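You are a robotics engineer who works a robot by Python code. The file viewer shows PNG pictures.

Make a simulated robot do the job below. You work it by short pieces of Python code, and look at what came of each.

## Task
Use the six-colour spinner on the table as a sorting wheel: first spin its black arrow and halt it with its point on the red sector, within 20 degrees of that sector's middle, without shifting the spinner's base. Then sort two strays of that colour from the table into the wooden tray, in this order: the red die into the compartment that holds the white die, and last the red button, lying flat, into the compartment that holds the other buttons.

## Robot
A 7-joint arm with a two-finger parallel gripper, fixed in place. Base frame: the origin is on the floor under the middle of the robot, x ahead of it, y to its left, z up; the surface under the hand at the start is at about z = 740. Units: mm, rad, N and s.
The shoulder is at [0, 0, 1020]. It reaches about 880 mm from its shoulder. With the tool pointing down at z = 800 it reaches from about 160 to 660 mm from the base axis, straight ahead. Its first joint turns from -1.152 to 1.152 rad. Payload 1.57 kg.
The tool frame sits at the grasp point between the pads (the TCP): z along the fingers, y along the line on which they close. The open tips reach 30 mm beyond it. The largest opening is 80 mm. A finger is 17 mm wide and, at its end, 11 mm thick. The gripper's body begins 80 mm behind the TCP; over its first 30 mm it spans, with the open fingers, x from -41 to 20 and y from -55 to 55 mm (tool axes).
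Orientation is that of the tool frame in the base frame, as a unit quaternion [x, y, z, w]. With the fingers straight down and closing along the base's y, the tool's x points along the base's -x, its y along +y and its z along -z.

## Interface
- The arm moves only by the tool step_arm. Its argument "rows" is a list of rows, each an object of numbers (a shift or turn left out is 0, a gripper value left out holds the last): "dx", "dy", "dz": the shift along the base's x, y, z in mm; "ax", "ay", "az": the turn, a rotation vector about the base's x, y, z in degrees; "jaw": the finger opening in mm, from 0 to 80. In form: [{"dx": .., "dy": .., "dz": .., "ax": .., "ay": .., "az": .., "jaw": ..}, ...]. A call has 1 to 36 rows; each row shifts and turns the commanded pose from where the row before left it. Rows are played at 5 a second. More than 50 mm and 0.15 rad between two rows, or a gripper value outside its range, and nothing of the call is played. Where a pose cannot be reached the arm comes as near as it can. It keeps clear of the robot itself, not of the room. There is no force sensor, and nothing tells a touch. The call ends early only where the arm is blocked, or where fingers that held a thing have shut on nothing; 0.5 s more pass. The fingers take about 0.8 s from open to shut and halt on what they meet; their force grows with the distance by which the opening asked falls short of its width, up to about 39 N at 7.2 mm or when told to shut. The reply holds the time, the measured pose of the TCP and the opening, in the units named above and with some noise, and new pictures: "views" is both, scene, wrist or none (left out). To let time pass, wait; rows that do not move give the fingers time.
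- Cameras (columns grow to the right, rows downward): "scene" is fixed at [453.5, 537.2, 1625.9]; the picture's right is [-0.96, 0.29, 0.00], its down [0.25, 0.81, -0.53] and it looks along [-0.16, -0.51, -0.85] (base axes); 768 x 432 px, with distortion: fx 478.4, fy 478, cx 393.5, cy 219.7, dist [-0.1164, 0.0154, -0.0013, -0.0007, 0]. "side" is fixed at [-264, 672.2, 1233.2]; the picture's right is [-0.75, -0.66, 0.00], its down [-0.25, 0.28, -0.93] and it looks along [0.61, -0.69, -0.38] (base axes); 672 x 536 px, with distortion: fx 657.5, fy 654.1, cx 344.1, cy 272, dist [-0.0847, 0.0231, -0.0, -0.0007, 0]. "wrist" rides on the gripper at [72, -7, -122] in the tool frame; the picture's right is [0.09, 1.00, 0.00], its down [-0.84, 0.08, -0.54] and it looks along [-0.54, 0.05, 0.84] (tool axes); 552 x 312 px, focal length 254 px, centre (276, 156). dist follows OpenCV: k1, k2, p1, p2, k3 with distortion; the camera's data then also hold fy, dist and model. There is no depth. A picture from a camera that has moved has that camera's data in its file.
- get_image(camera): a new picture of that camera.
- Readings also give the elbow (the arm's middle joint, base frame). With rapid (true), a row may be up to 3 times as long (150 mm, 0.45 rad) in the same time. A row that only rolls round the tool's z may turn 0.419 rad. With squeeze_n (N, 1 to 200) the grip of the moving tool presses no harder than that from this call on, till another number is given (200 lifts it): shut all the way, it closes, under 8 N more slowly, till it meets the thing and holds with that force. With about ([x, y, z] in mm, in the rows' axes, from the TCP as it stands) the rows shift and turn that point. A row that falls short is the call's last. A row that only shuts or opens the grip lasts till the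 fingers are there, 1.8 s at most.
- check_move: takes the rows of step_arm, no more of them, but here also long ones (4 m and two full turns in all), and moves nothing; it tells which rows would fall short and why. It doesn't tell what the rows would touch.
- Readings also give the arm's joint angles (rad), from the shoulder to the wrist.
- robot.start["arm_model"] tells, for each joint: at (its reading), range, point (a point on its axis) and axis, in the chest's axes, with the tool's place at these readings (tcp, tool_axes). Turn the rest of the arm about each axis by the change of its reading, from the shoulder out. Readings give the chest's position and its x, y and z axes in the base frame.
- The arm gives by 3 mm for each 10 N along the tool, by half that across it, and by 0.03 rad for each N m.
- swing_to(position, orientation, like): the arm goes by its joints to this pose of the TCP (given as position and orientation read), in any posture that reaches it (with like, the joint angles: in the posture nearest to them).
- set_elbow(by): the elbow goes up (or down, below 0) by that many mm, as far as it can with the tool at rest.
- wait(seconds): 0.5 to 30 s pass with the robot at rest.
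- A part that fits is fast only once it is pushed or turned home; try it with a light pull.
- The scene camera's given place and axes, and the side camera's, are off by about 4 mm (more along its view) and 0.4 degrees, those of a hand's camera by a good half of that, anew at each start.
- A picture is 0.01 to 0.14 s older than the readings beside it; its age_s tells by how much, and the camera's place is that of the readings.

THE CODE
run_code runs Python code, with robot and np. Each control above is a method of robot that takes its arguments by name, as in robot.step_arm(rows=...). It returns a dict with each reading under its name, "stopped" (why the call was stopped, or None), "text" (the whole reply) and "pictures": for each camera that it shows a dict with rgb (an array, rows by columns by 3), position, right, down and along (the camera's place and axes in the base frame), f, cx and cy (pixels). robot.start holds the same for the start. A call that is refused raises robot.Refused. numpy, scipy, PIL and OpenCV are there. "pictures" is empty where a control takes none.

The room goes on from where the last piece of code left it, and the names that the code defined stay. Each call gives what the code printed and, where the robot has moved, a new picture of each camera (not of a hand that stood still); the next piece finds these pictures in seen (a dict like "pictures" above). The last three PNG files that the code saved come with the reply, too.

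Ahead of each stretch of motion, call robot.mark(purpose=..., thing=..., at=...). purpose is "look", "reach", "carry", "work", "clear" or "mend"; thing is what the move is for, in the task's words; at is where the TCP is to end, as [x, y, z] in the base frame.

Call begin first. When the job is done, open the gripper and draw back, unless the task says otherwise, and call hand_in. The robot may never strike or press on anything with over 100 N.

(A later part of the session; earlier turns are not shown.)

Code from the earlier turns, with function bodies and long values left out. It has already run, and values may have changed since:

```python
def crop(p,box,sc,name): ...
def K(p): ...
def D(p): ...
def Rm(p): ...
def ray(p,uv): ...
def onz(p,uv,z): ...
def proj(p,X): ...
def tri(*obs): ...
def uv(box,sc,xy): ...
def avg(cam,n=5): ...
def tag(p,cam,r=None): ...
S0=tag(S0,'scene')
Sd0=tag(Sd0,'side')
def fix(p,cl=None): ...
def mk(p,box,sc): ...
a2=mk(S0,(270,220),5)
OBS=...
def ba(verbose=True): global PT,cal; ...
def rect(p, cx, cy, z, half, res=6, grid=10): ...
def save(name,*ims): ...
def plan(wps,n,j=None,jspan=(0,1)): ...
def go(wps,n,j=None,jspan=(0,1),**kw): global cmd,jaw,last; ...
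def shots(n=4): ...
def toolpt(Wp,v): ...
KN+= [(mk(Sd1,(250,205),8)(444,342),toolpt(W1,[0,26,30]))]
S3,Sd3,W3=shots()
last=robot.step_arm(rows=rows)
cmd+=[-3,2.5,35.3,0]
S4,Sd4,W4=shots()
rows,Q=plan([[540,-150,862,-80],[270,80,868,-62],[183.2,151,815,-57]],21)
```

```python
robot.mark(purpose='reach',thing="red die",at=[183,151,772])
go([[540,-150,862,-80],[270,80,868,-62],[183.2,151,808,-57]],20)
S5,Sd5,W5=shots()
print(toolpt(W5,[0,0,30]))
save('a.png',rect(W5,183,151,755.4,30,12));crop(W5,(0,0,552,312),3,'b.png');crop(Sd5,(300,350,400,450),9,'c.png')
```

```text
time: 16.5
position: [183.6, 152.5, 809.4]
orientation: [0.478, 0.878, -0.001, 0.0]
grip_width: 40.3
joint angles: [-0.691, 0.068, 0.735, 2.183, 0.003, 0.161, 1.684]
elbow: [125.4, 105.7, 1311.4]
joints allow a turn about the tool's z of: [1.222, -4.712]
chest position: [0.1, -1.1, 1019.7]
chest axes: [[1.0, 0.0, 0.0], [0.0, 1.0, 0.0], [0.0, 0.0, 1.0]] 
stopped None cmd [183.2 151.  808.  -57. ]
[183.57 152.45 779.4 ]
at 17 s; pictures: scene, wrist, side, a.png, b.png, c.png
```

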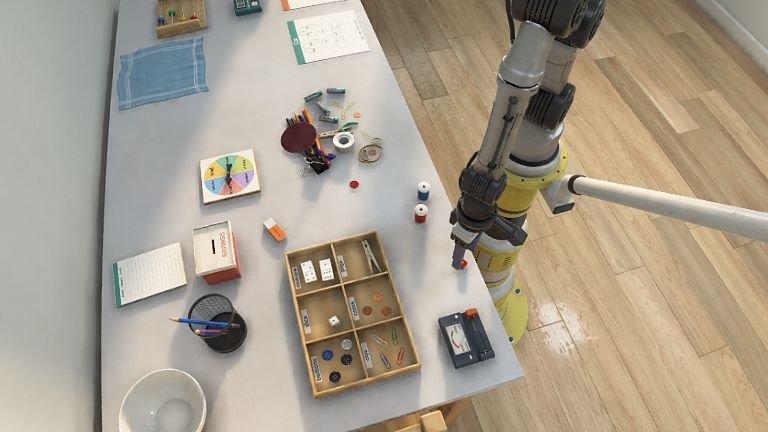

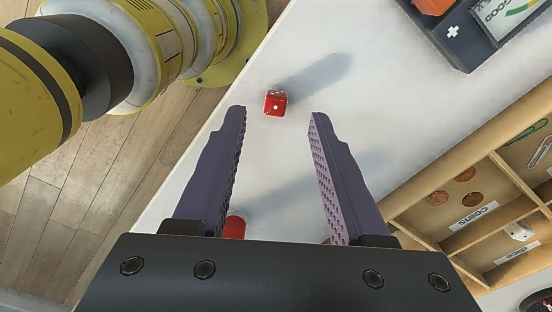

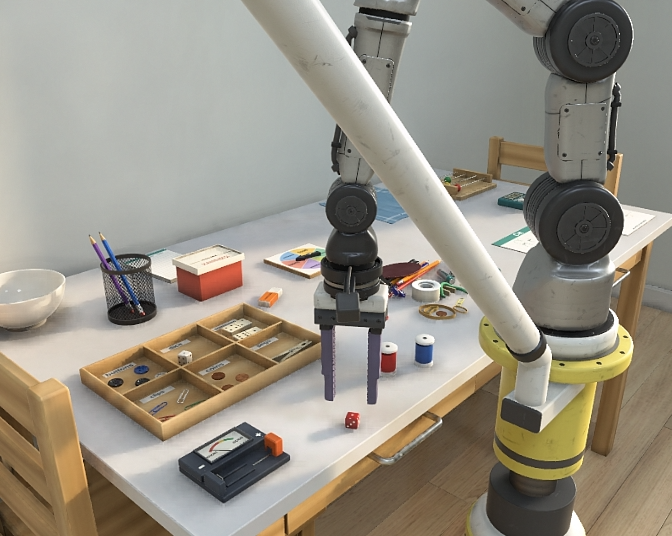

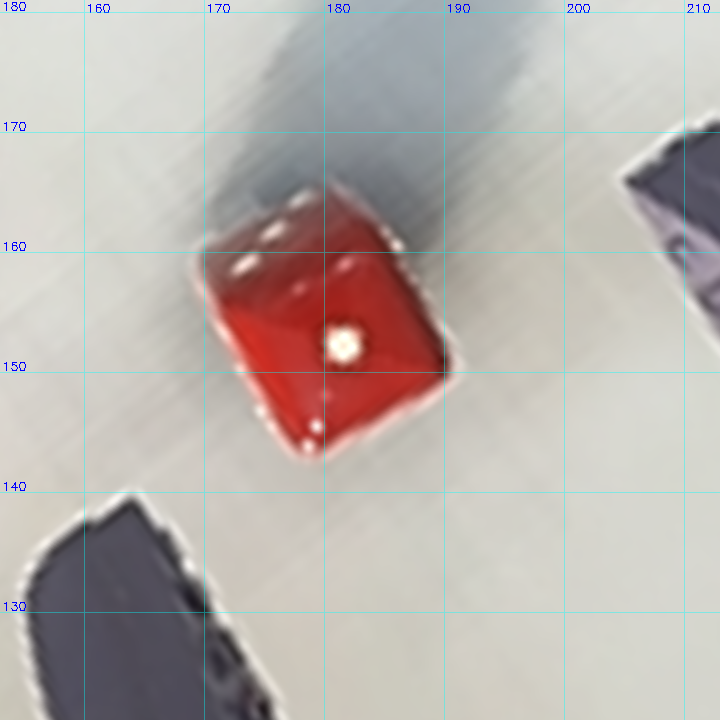

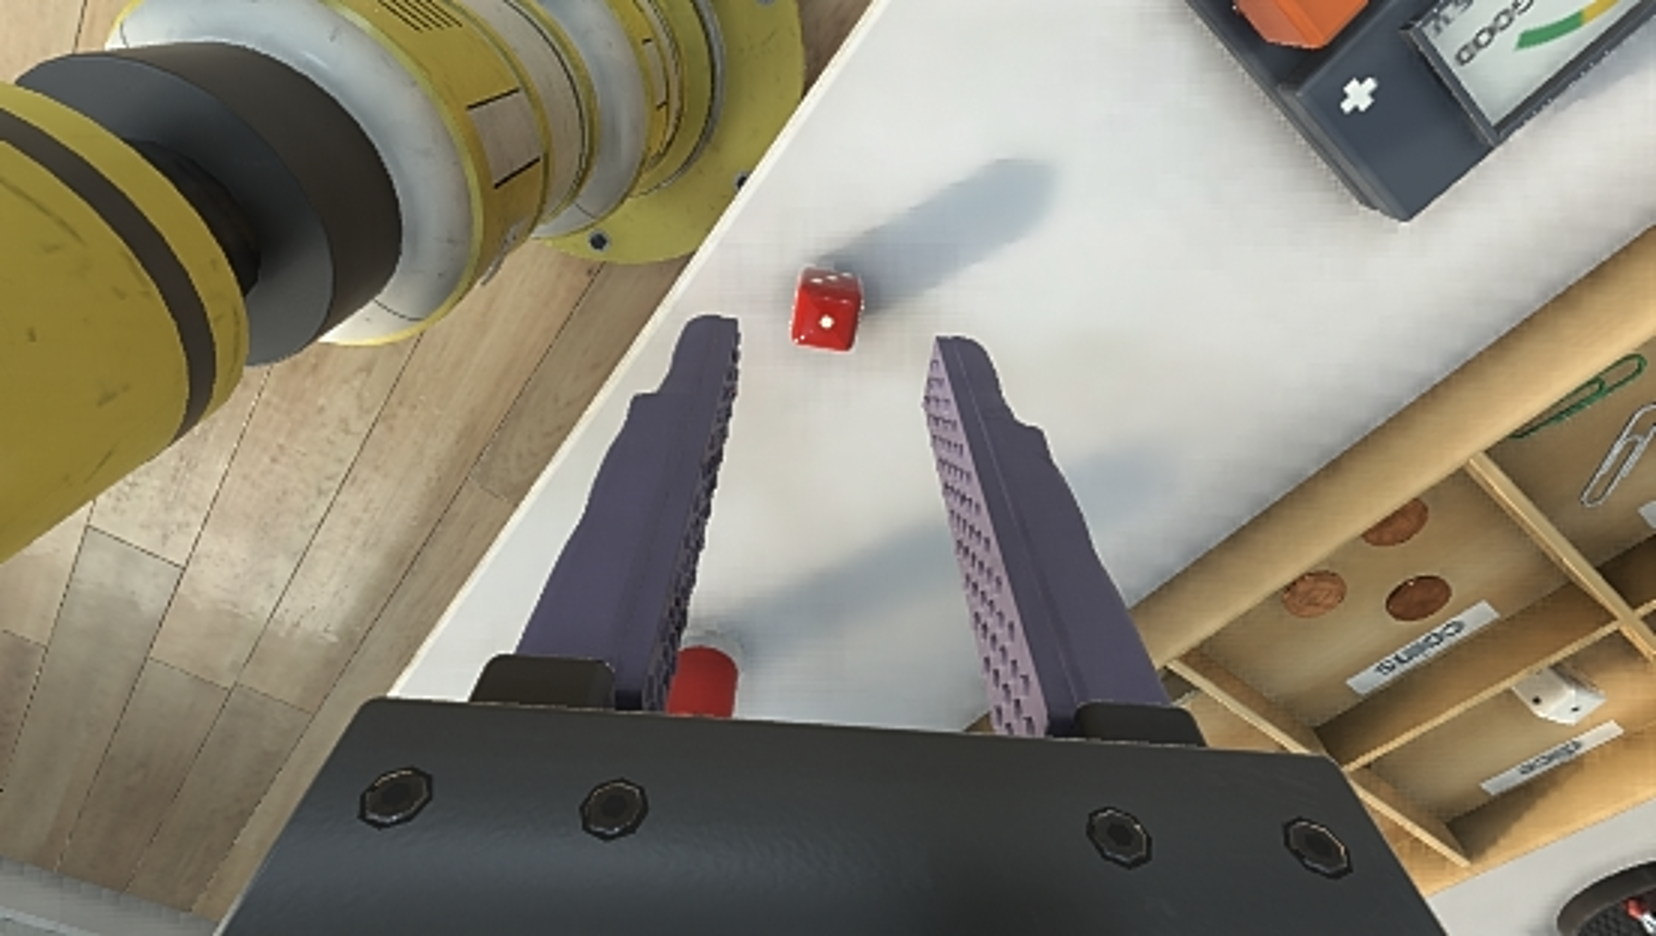

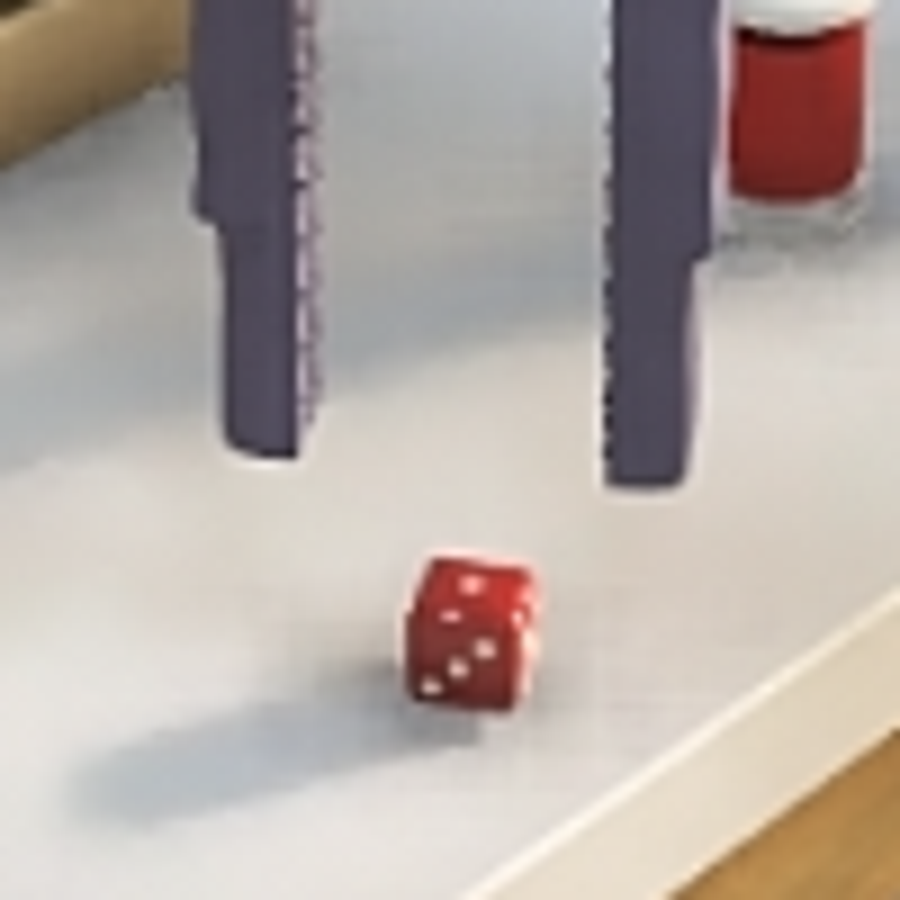

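```python
w=mk(W5,(0,0),3);sb=mk(Sd5,(300,350),9)
OBS['rdie']=[(S0,tuple(proj(fix(S0),[182.2,150.8,755]))),sb(472,584),w(826,322)]
KN+=[(sb(298,459),toolpt(W5,[8.5,20.15,30])),(sb(605,487),toolpt(W5,[8.5,-20.15,30]))]
ba()
```

```text
scene [-1.44  0.56  1.12] [0.09 0.48 0.39]
side [ 0.97  1.54 -3.71] [-0.03  0.35 -0.06]
wrist [-2.5  -1.26  0.64] [-0.1  -0.04 -0.09]
c-- [ 556.13 -284.93  746.46] sd [0.96 0.89 0.94] [0.2, 0.3, 0.3]
c-+ [ 556.08 -155.52  746.45] sd [0.63 0.61 0.9 ] [0.5, 0.4, 0.1, 0.2]
c++ [ 685.41 -155.44  746.33] sd [0.84 0.73 0.94] [0.2, 0.7, 0.5]
c+- [ 684.96 -284.7   746.53] sd [0.75 0.58 0.95] [0.1, 0.3, 0.3, 0.2]
hub [ 620.6  -220.01  755.24] sd [0.68 0.53 1.21] [0.2, 0.6, 0.7, 0.1]
r/p [ 590.99 -168.61  746.54] sd [0.62 0.59 0.91] [0.4, 0.4, 0.2, 0.2]
r/b [ 649.81 -168.13  746.49] sd [1.24 1.54 0.94] [0.5, 0.4]
p/lg [ 561.35 -219.72  746.41] sd [0.66 0.54 0.92] [0.7, 1.3, 0.1, 0.3]
lg/g [ 590.96 -271.21  746.56] sd [0.66 0.53 0.95] [0.5, 0.2, 0.1, 0.1]
g/y [ 650.64 -271.41  746.46] sd [0.71 0.55 0.94] [0.2, 0.2, 0.5, 0.2]
x1 [430.74 130.77 759.84] sd [0.74 0.78 1.1 ] [0.4, 0.2, 0.1]
x2 [430.52 228.62 759.55] sd [0.82 0.87 1.07] [0.4, 0.4, 0.2]
t+- [528.42  31.43 760.1 ] sd [1.2  1.32 1.48] [0.2, 0.1]
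t-- [330.51  31.15 761.66] sd [1.08 1.39 1.36] [0.3, 0.2]
t-+ [330.01 328.64 762.98] sd [1.14 1.05 1.33] [0.1, 0.0]
t++ [529.09 330.21 760.6 ] sd [1.29 1.4  1.7 ] [2.0, 0.5]
wdie [463.37 199.95 758.88] sd [0.79 0.79 1.08] [0.1, 0.2, 0.1]
blue [490.13 257.77 744.46] sd [0.86 0.84 1.16] [0.1, 0.2, 0.1]
blk1 [485.95 301.6  744.78] sd [0.91 0.9  1.2 ] [0.3, 0.2, 0.1]
blk2 [458.18 275.77 744.02] sd [0.89 1.05 1.43] [0.1, 0.0]
dom [452.98  74.18 750.64] sd [0.77 0.82 1.68] [0.2, 0.1]
btn [ 345.3  -113.51  741.74] sd [1.15 1.63 1.52] [0.1, 0.1]
spb [205.41 -35.51 781.61] sd [1.03 1.55 1.44] [0.0, 0.0]
spr [230.2   19.73 781.92] sd [1.02 1.42 1.36] [0.1, 0.0]
rdie [181.58 152.33 756.15] sd [0.65 0.79 1.33] [0.4, 0.1, 0.1]
[array([0.3, 0.2]), array([-0.5,  0.2]), array([-0.1, -0.3]), array([0.4, 0.4]), array([-1.7, -0.7]), array([-0.1, -0.6]), array([1., 0.]), array([-0.4, -0.2])]
at 17 s; pictures: none, as the robot has not moved
```

```python
robot.mark(purpose='reach',thing="red die",at=[181.6,152.3,773])
rows,Q=plan([[181.4,151.3,772.5,-59]],5,j=30)
last=robot.step_arm(rows=rows+[dict(jaw=0)],squeeze_n=14);cmd=Q[-1].copy();jaw=0;print(last['text'])
S6,Sd6,W6=shots()
print(toolpt(W6,[0,0,30]))
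crop(W6,(176,40,376,200),5,'b.png');crop(Sd6,(300,350,400,450),9,'c.png')
save('a.png',rect(S6,480,230,743,110,4.5,20),rect(S6,480,230,760,110,4.5,20))
```

```text
time: 19.5
position: [181.1, 150.4, 774.3]
orientation: [0.49, 0.872, -0.002, -0.002]
grip_width: 15.3
joint angles: [-0.695, 0.105, 0.878, 2.089, 0.017, 0.073, 1.703]
elbow: [144.3, 121.1, 1283.5]
joints allow a turn about the tool's z of: [4.014, -6.283]
chest position: [0.1, -1.1, 1019.7]
chest axes: [[1.0, 0.0, 0.0], [0.0, 1.0, 0.0], [0.0, 0.0, 1.0]]
[180.94 150.35 744.3 ]
at 20 s; pictures: scene, wrist, side, b.png, c.png, a.png
```

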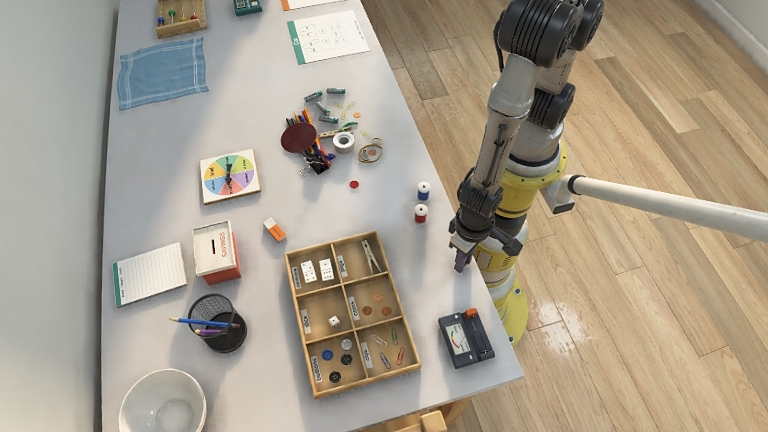

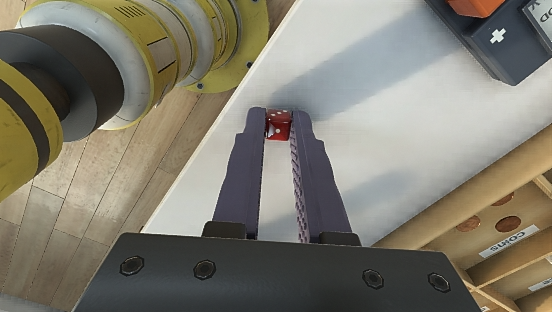

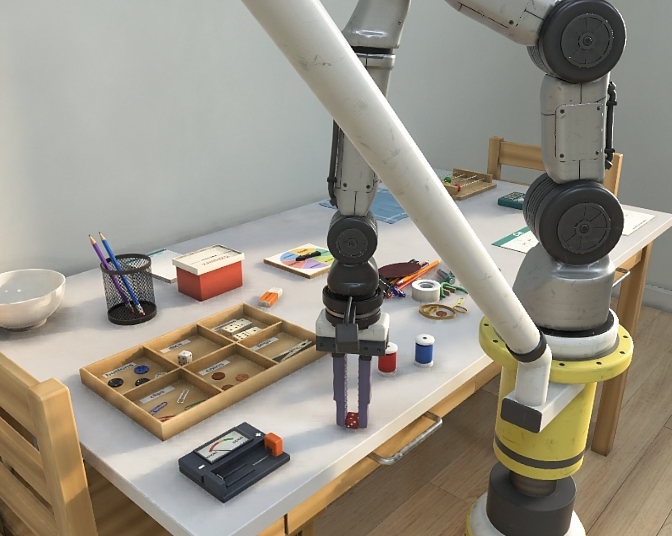

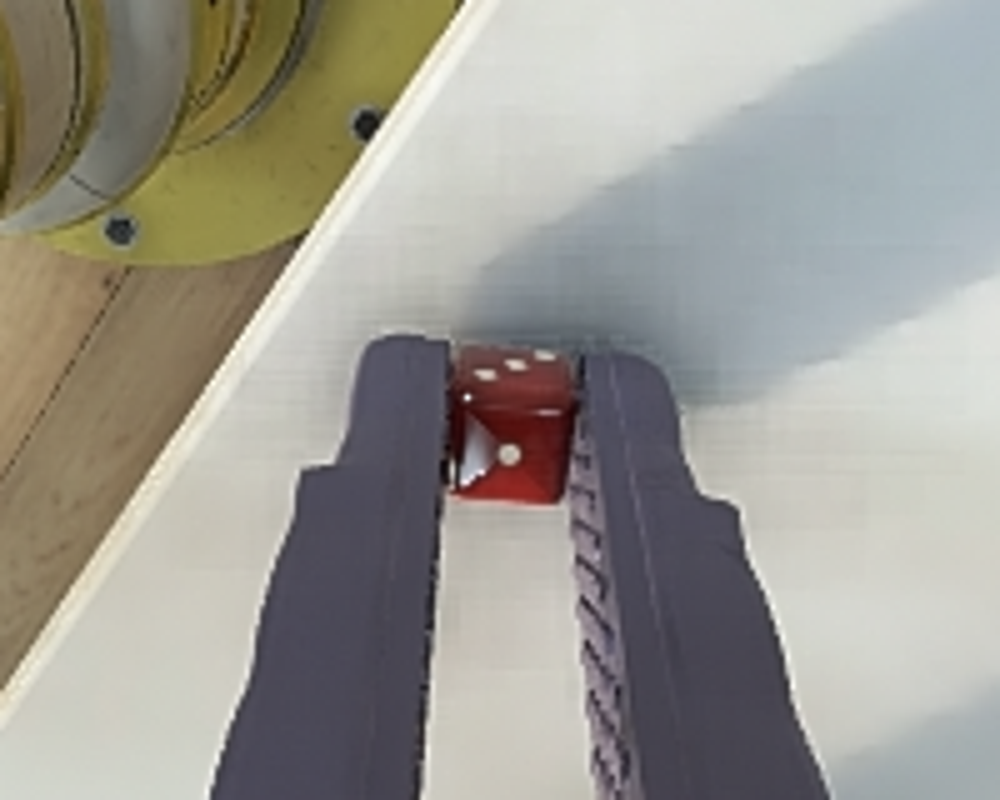

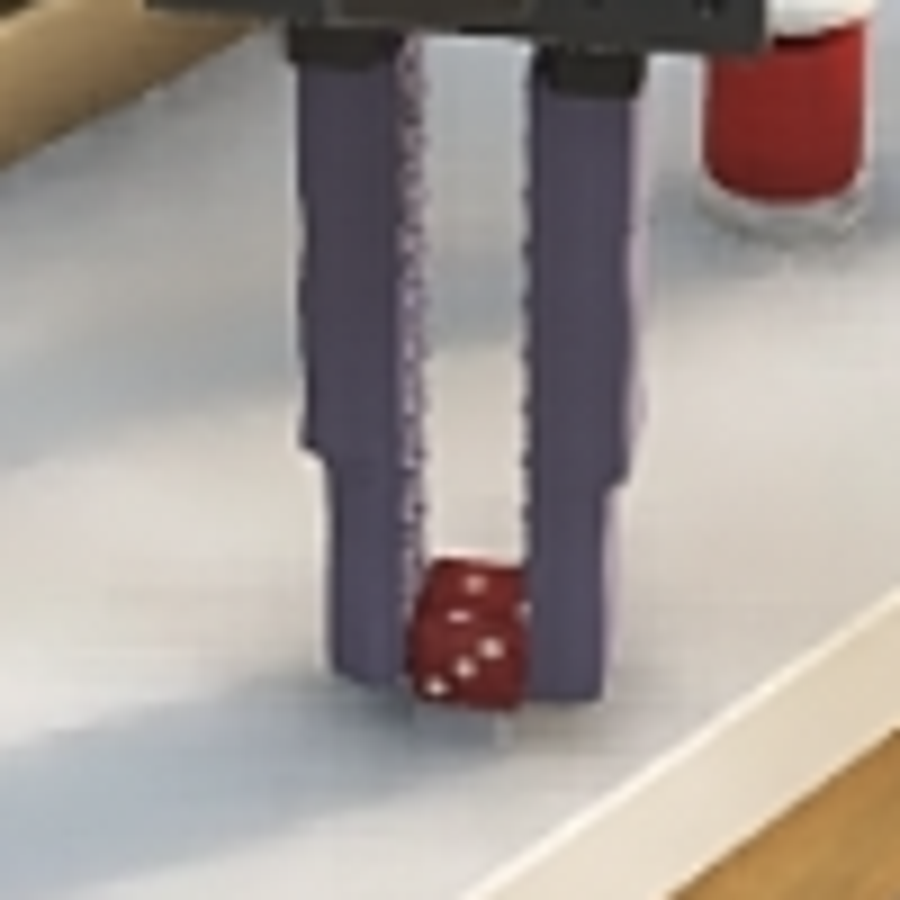

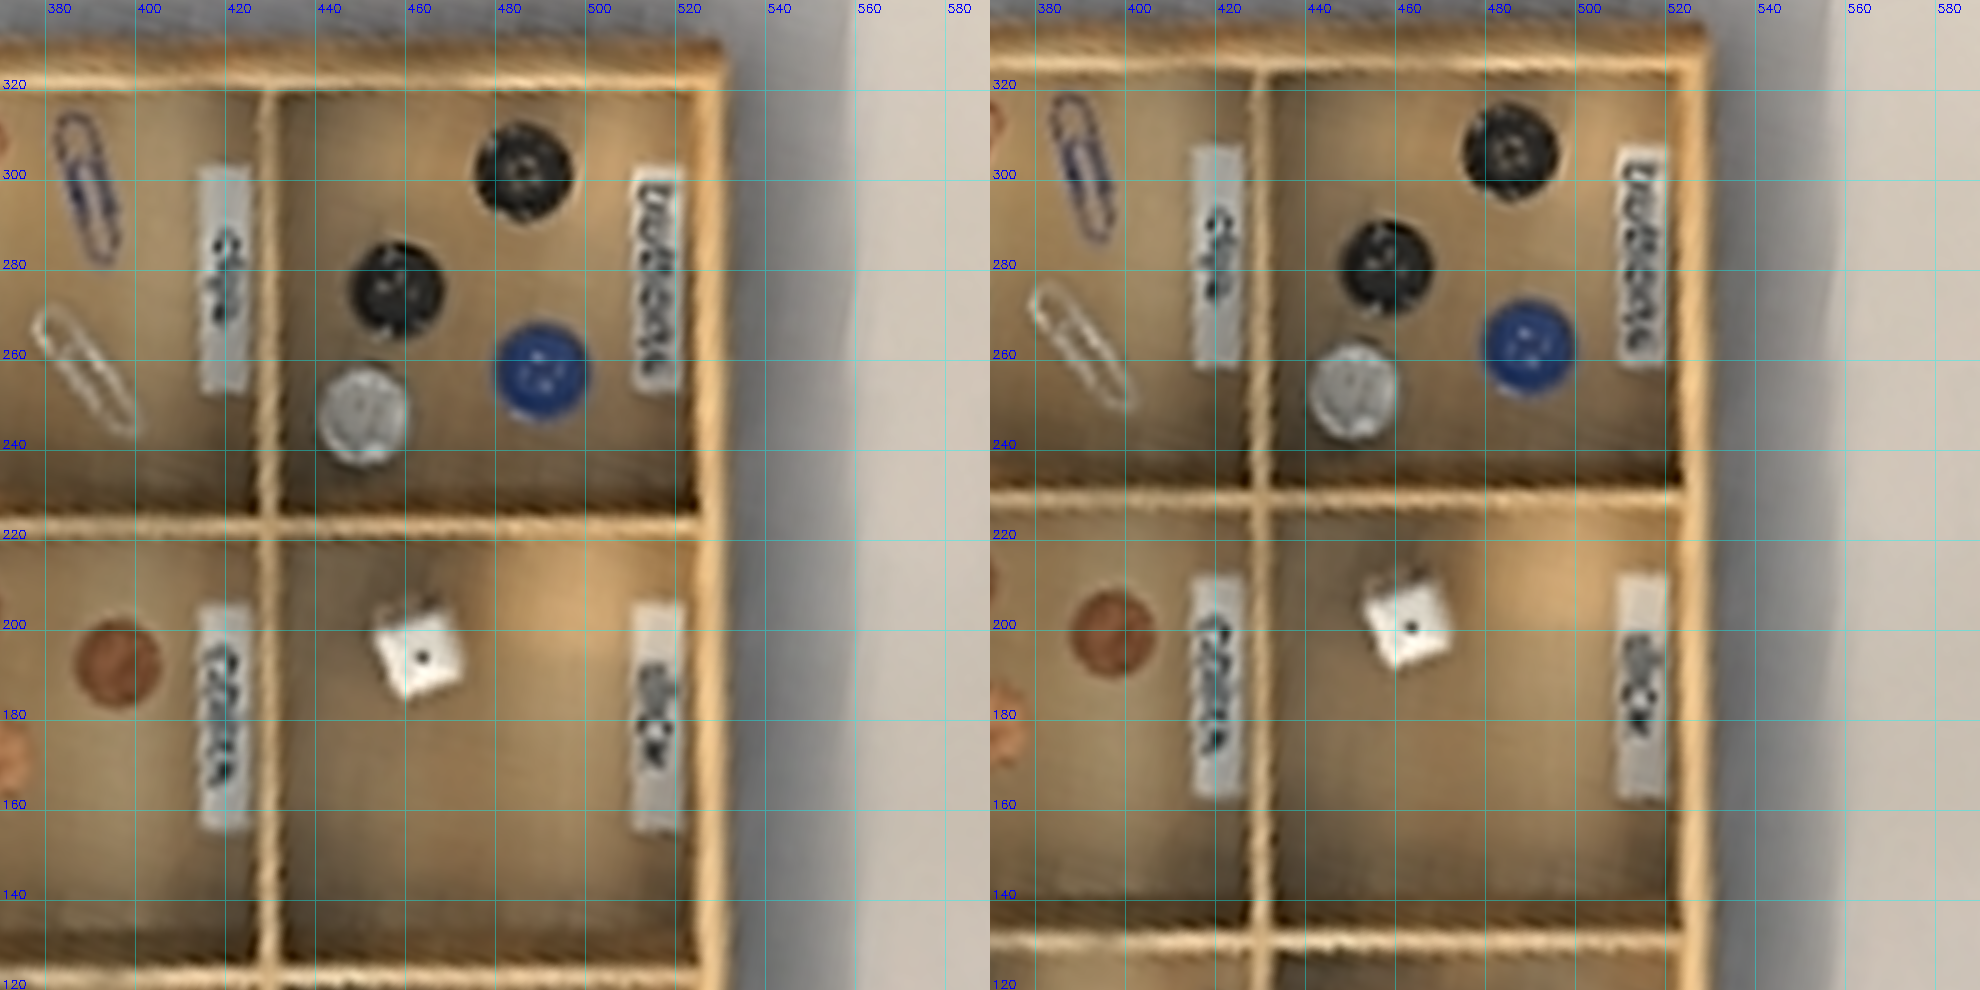

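```python
robot.mark(purpose='carry',thing="red die",at=[480,166,777.5])
go([[186,151.5,805,-59],[240,154,832,-59],[430,163.5,832,-59],[478,166,808,-59],[480,166,777,-59]],17)
S7,Sd7,W7=shots()
print(toolpt(W7,[0,0,30]))
crop(W7,(0,0,552,312),3,'b.png');crop(Sd7,(150,290,250,390),9,'c.png')
```

```text
time: 23.3
position: [480.5, 164.6, 777.5]
orientation: [0.491, 0.871, -0.002, 0.002]
grip_width: 15.3
joint angles: [-0.333, 0.709, 0.464, 1.283, -0.005, 0.686, 1.365]
elbow: [284.8, 98.5, 1204.9]
joints allow a turn about the tool's z of: [1.571, -4.363]
chest position: [0.1, -1.1, 1019.7]
chest axes: [[1.0, 0.0, 0.0], [0.0, 1.0, 0.0], [0.0, 0.0, 1.0]] 
stopped None cmd [480. 166. 777. -59.]
[480.55 164.44 747.5 ]
at 23 s; pictures: scene, wrist, side, b.png, c.png
```

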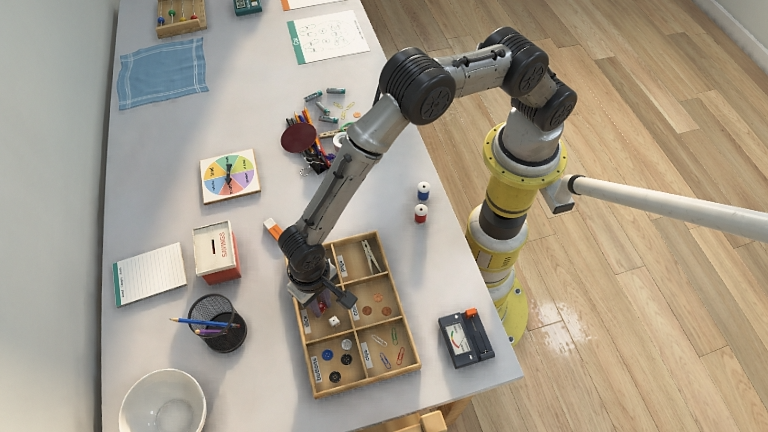

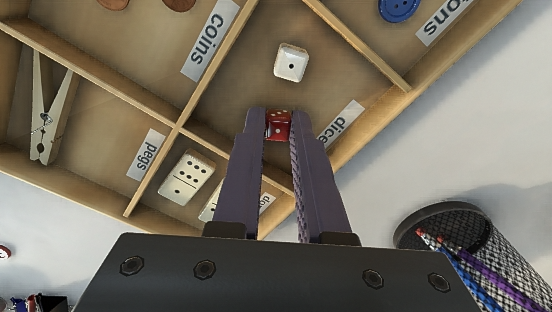

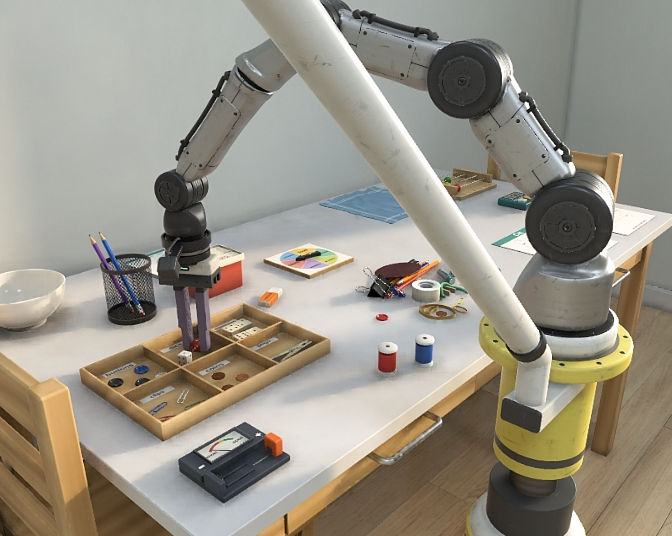

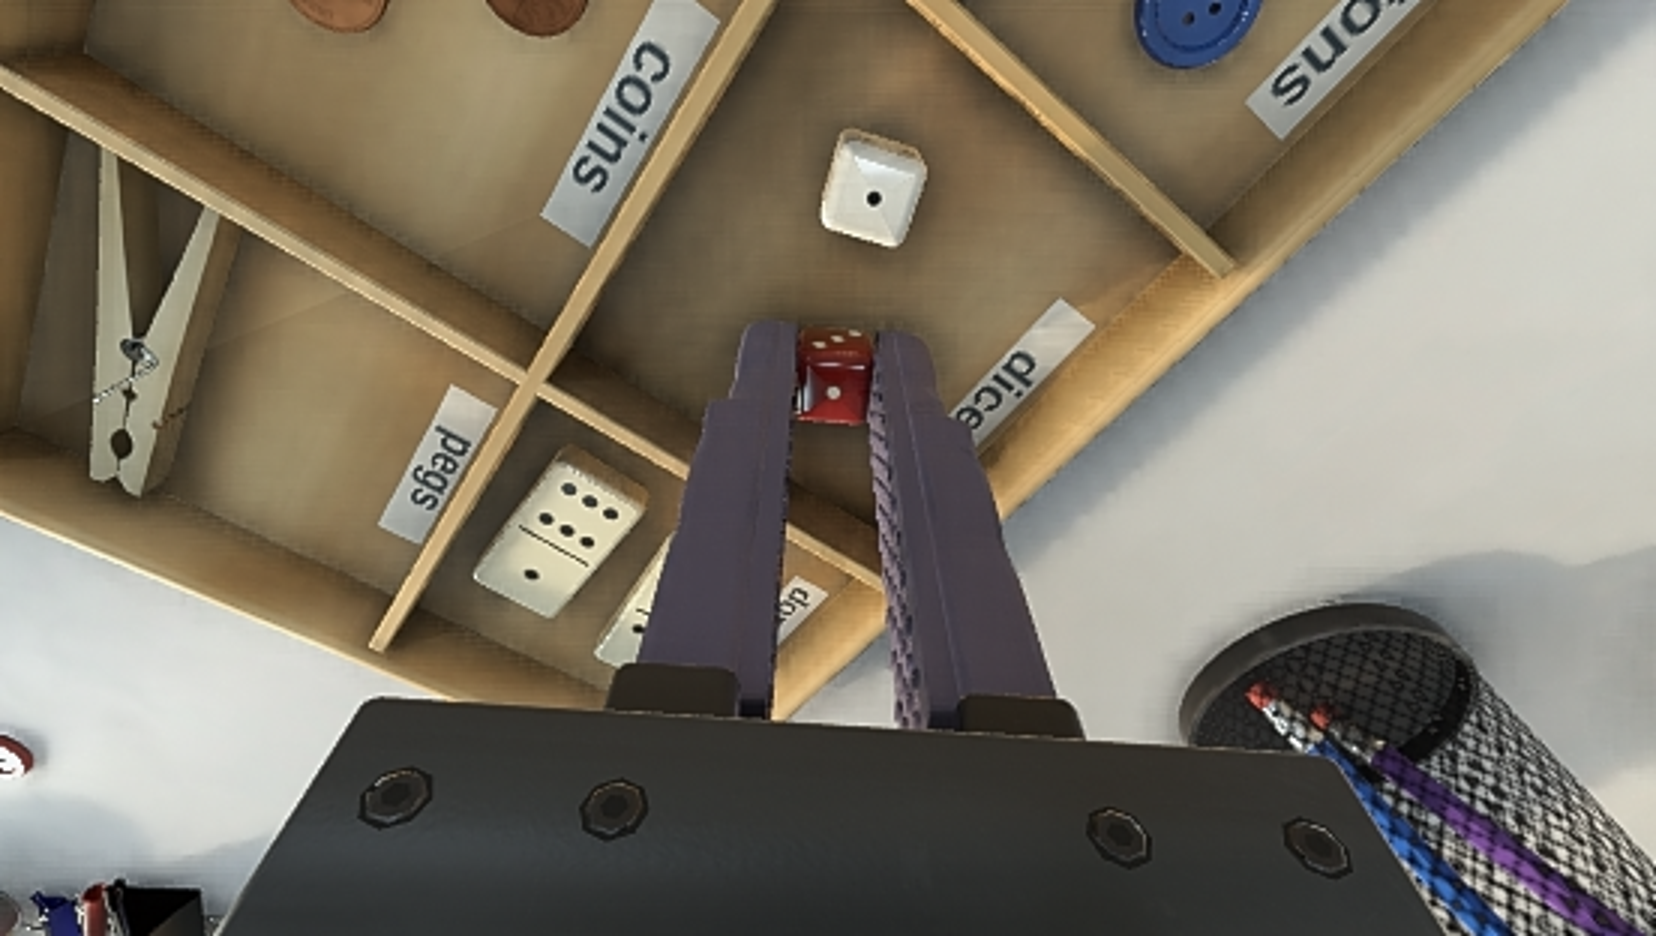

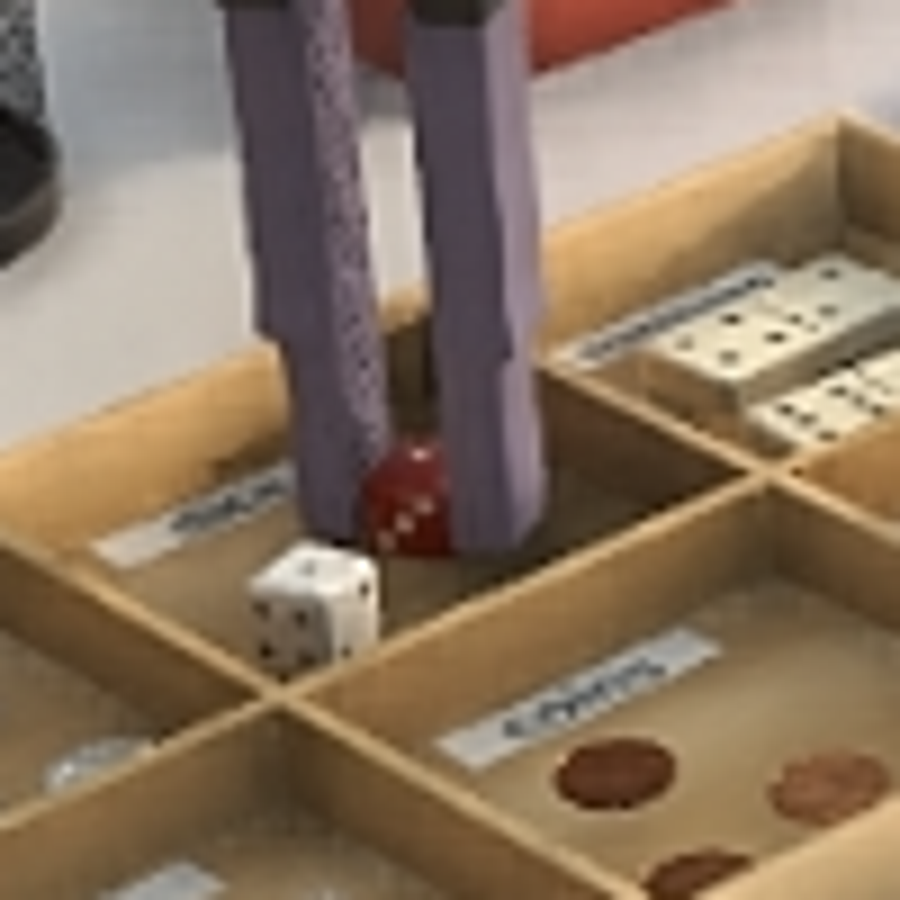

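```python
w=mk(W7,(0,0),3)
OBS['wdie'].append(w(874,198));OBS['x1'].append(w(533,383));OBS['dom'].append(w(531,574))
ba(False);print({k:PT[k] for k in('wdie','rdie','btn','blue','blk1','blk2')})
robot.mark(purpose='clear',thing="red die",at=[480,165,815])
last=robot.step_arm(rows=[dict(jaw=28),dict(dz=6),dict(dz=16),dict(dz=16,dy=-1)]);cmd+=[0,-1,38,0];jaw=28;print(last['text'])
S8,Sd8,W8=shots(2)
robot.mark(purpose='reach',thing="red button",at=[345.3,-113.5,770.6])
go([[462,128,834,-61],[362,-78,832,-76],[345.3,-113.5,795,-79]],13,j=38)
S9,Sd9,W9=shots()
print(toolpt(W9,[0,0,30]))
save('a.png',rect(W8,480,230,745,105,4.5,20));crop(W9,(176,20,376,180),6,'b.png');crop(Sd9,(340,260,430,340),10,'c.png')
```

```text
{'wdie': array([462.94, 200.53, 758.81]), 'rdie': array([181.62, 152.39, 756.24]), 'btn': array([ 345.08, -113.2 ,  741.91]), 'blue': array([489.59, 258.28, 744.46]), 'blk1': array([485.35, 302.13, 744.8 ]), 'blk2': array([457.59, 276.3 , 744.04])}
time: 24.8
position: [480.5, 165.9, 816.1]
orientation: [0.491, 0.871, -0.001, 0.002]
grip_width: 28.4
joint angles: [-0.333, 0.646, 0.438, 1.306, -0.005, 0.752, 1.363]
elbow: [272.6, 94.6, 1228.9]
joints allow a turn about the tool's z of: [1.571, -4.363]
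chest position: [0.1, -1.1, 1019.7]
chest axes: [[1.0, 0.0, 0.0], [0.0, 1.0, 0.0], [0.0, 0.0, 1.0]]
time: 27.9
position: [344.9, -112.4, 795.5]
orientation: [0.635, 0.773, 0.0, -0.002]
grip_width: 37.4
joint angles: [0.319, 0.305, 0.684, 1.761, 0.009, 0.393, 1.049]
elbow: [213.0, -69.3, 1272.7]
joints allow a turn about the tool's z of: [1.92, -4.014]
chest position: [0.1, -1.1, 1019.7]
chest axes: [[1.0, 0.0, 0.0], [0.0, 1.0, 0.0], [0.0, 0.0, 1.0]] 
stopped None cmd [ 345.3 -113.5  795.   -79. ]
[ 344.81 -112.32  765.5 ]
at 28 s; pictures: scene, wrist, side, a.png, b.png, c.png
```

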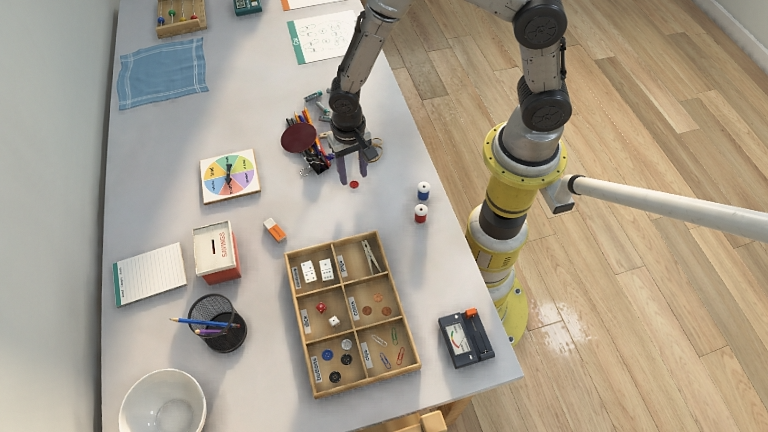

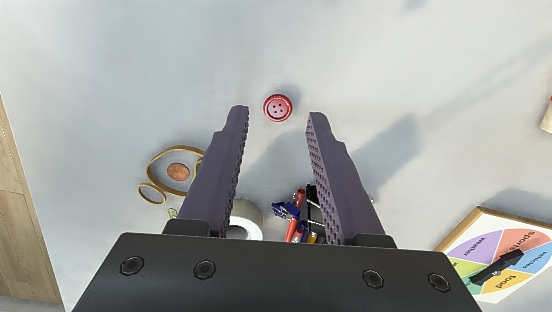

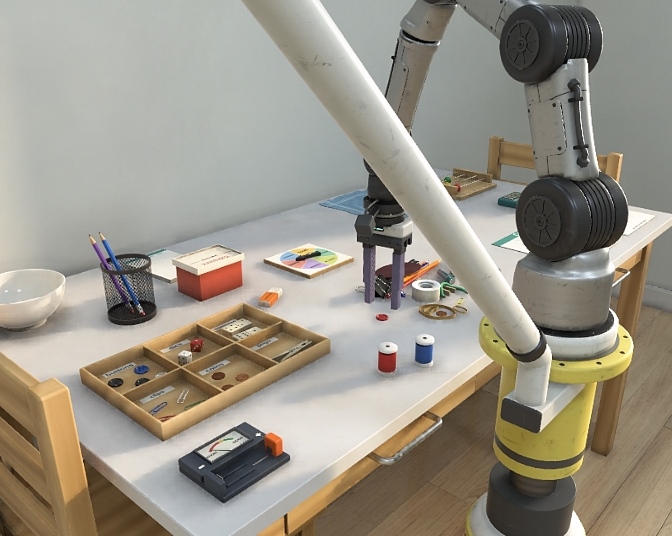

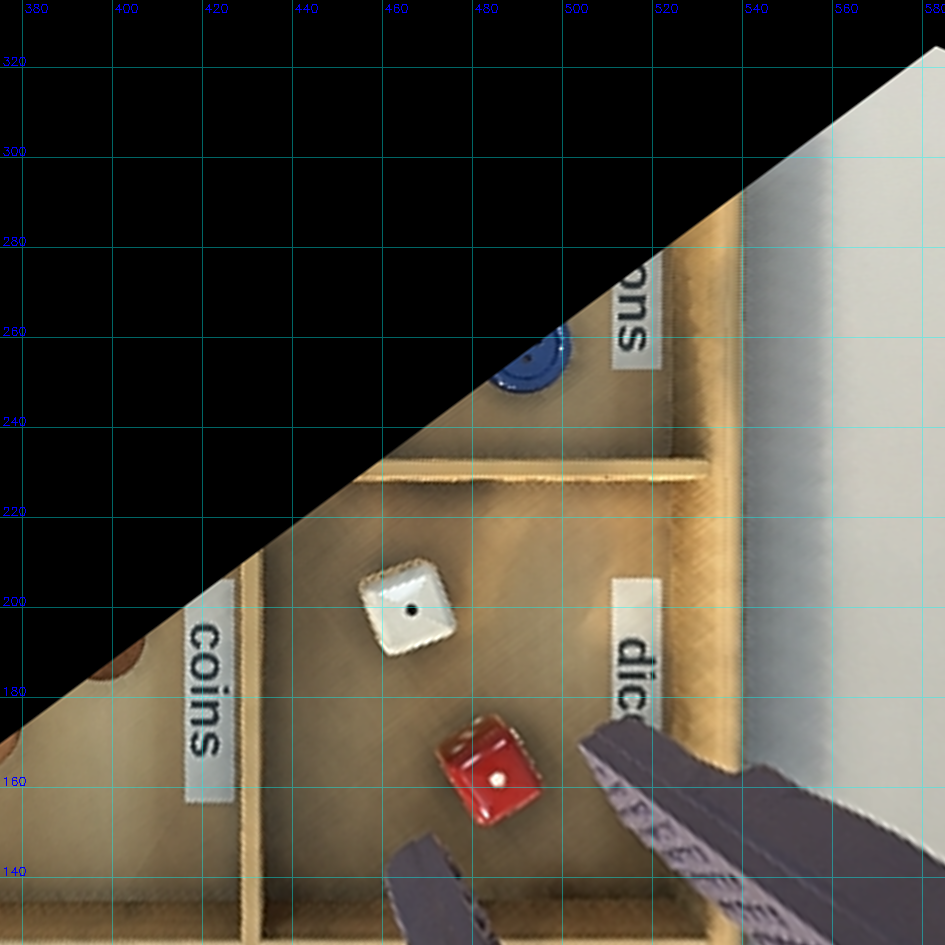

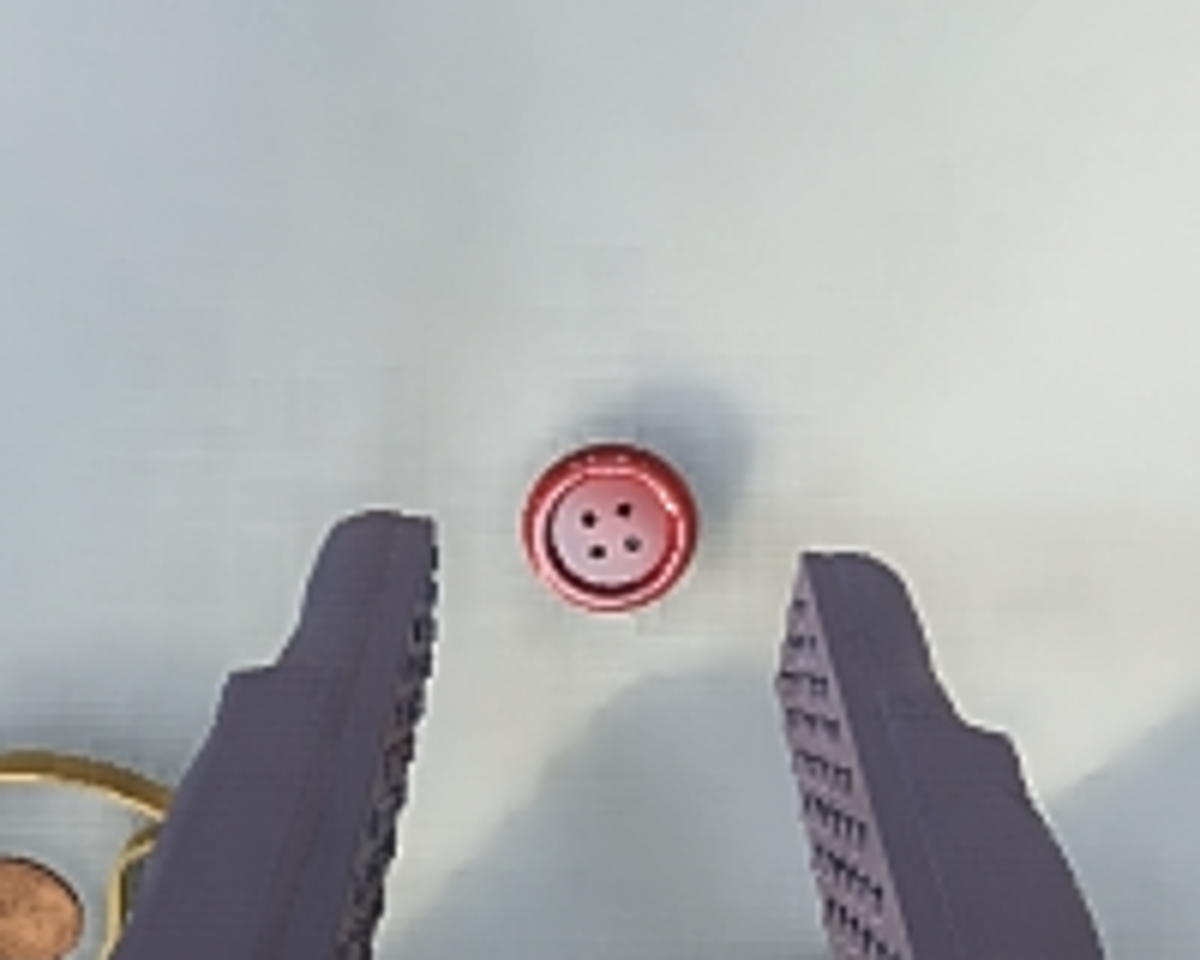

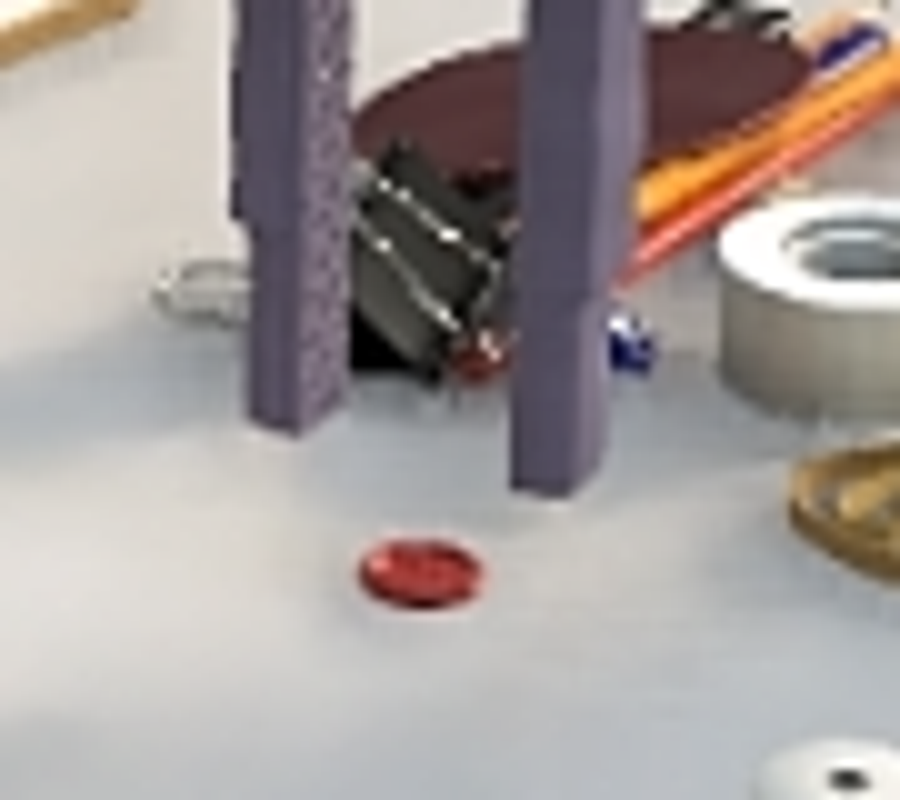

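```python
w=mk(W9,(176,20),6);sb=mk(Sd9,(340,260),10)
OBS['btn']=[OBS['btn'][0],sb(422,568),w(611,532)]
KN+=[(sb(299,436),toolpt(W9,[8.5,18.7,30])),(sb(510,486),toolpt(W9,[8.5,-18.7,30]))]
ba()
print(onz(fix(W9),w(524,527)[1],742),onz(fix(W9),w(697,527)[1],742))
others=[PT['blue'][:2],PT['blk1'][:2],PT['blk2'][:2],onz(fix(S0),a2(384,622)[1],744.5)[:2]];print(others)
def clear(x,y,ang,op=26):
    u=np.array([np.cos(ang),np.sin(ang)]);v=np.array([-u[1],u[0]]);c0=np.array([x,y]);L=op/2+11;m=[]
    cs=np.array([c0+a_*L*u+b_*8.5*v for a_ in(-1,1) for b_ in(-1,1)])
    m+=[cs[:,0].min()-432.3,524-cs[:,0].max(),cs[:,1].min()-231,324-cs[:,1].max(),x-10.5-432.3,524-x-10.5,y-10.5-231,324-y-10.5]
    for o in others:
        d=o-c0;m.append(np.hypot(max(abs(d@u)-L,0),max(abs(d@v)-8.5,0))-10.3);m.append(np.linalg.norm(d)-20.6)
    return min(m)
for ang in range(-60,121,10):
    best=max((clear(x,y,np.radians(ang)),x,y) for x in np.arange(440,516,1.) for y in np.arange(240,316,1.));print(ang,ang-90,np.round(best,1))
```

```text
scene [-2.71  1.01  0.98] [0.08 0.44 0.44]
side [ 1.27  1.37 -3.89] [-0.04  0.37 -0.04]
wrist [-2.94 -1.25  0.33] [-0.12  0.06 -0.16]
c-- [ 556.34 -284.75  746.28] sd [0.88 0.85 0.85] [0.3, 0.3, 0.3]
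c-+ [ 556.03 -155.2   746.29] sd [0.49 0.54 0.81] [0.5, 0.4, 0.2, 0.2]
c++ [ 685.49 -155.05  746.15] sd [0.73 0.67 0.86] [0.2, 0.7, 0.5]
c+- [ 685.24 -284.45  746.33] sd [0.64 0.51 0.86] [0.1, 0.3, 0.2, 0.1]
hub [ 620.77 -219.72  755.02] sd [0.57 0.46 1.15] [0.3, 0.6, 0.7, 0.1]
r/p [ 591.03 -168.28  746.36] sd [0.49 0.53 0.83] [0.3, 0.4, 0.3, 0.2]
r/b [ 649.86 -167.73  746.31] sd [1.16 1.52 0.86] [0.5, 0.4]
p/lg [ 561.39 -219.51  746.24] sd [0.52 0.49 0.83] [0.8, 1.4, 0.1, 0.3]
lg/g [ 591.13 -271.07  746.36] sd [0.53 0.48 0.85] [0.4, 0.3, 0.1, 0.1]
g/y [ 650.89 -271.18  746.27] sd [0.6  0.51 0.85] [0.2, 0.2, 0.6, 0.2]
x1 [430.36 131.39 759.42] sd [0.43 0.58 0.92] [0.3, 0.6, 0.2, 0.1]
x2 [430.09 229.03 759.63] sd [0.62 0.76 1.03] [0.4, 0.4, 0.1]
t+- [528.22  31.92 760.08] sd [1.13 1.27 1.44] [0.2, 0.1]
t-- [330.36  31.64 761.78] sd [1.   1.33 1.29] [0.3, 0.2]
t-+ [329.58 329.   763.18] sd [1.03 0.92 1.29] [0.1, 0.0]
t++ [528.57 330.57 760.65] sd [1.16 1.3  1.66] [1.9, 0.5]
wdie [463.02 200.43 758.87] sd [0.43 0.49 1.  ] [0.1, 0.2, 0.0, 0.0]
blue [489.68 258.2  744.53] sd [0.67 0.71 1.12] [0.0, 0.2, 0.1]
blk1 [485.43 302.02 744.89] sd [0.7  0.77 1.16] [0.4, 0.2, 0.1]
blk2 [457.69 276.24 744.07] sd [0.69 0.94 1.41] [0.1, 0.1]
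dom [452.52  74.71 749.63] sd [0.46 0.64 0.95] [0.2, 0.4, 0.2]
btn [ 345.12 -111.91  742.21] sd [0.53 0.74 1.29] [0.4, 0.4, 0.2]
spb [205.41 -35.01 781.77] sd [0.95 1.47 1.34] [0.0, 0.0]
spr [230.13  20.22 782.08] sd [0.94 1.34 1.27] [0.0, 0.0]
rdie [181.77 152.3  756.12] sd [0.59 0.67 1.2 ] [0.2, 0.1, 0.0]
[array([ 0.1, -0. ]), array([-0.3,  0.1]), array([ 0.1, -0.4]), array([ 0.2, -0. ]), array([-2. , -1.1]), array([ 0.1, -0.8]), array([ 1.1, -0. ]), array([-0.2, -0.3]), array([0.3, 0.1]), array([-0.7, -0.1])]
[ 334.92 -114.22  742.  ] [ 355.  -108.3  742. ]
[array([489.68, 258.2 ]), array([485.43, 302.02]), array([457.69, 276.24]), array([450.24, 248.63])]
-60 -150 [ -0. 504. 273.]
-50 -140 [  0.1 465.  297. ]
-40 -130 [ -0. 461. 298.]
-30 -120 [ -0.7 458.  297. ]
-20 -110 [  0.2 496.  278. ]
-10 -100 [  1.4 497.  279. ]
0 -90 [  2.4 497.  280. ]
10 -80 [  2.6 496.  281. ]
20 -70 [  1.6 495.  282. ]
30 -60 [  0.3 496.  284. ]
40 -50 [ -0.1 456.  302. ]
50 -40 [ -0.7 454.  300. ]
60 -30 [  0.6 504.  291. ]
70 -20 [  1.8 506.  293. ]
80 -10 [  3.5 508.  293. ]
90 0 [  4.5 509.  293. ]
100 10 [  2.5 509.  296. ]
110 20 [  0.8 507.  272. ]
120 30 [ -0. 504. 273.]
at 28 s; pictures: none, as the robot has not moved
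```

```python
robot.mark(purpose='reach',thing="red button",at=[345.1,-111.9,770.5])
go([[345.3,-112.6,770.0,-80]],5,j=31)
S10,Sd10,W10=shots(3)
print(toolpt(W10,[0,0,30]))
crop(W10,(216,60,336,170),8,'b.png');crop(Sd10,(340,260,430,340),10,'c.png')
print(proj(fix(W10),toolpt(W10,[0,0,28])))
```

```text
time: 29.3
position: [345.3, -112.2, 769.3]
orientation: [0.642, 0.767, 0.002, -0.002]
grip_width: 31.6
joint angles: [0.316, 0.358, 0.714, 1.735, 0.009, 0.337, 1.068]
elbow: [231.1, -73.6, 1255.7]
joints allow a turn about the tool's z of: [1.92, -4.014]
chest position: [0.1, -1.1, 1019.7]
chest axes: [[1.0, 0.0, 0.0], [0.0, 1.0, 0.0], [0.0, 0.0, 1.0]] 
stopped None cmd [ 345.3 -112.6  770.   -80. ]
[ 345.29 -112.03  739.3 ]
[277.   122.62]
at 29 s; pictures: scene, wrist, side, b.png, c.png
```

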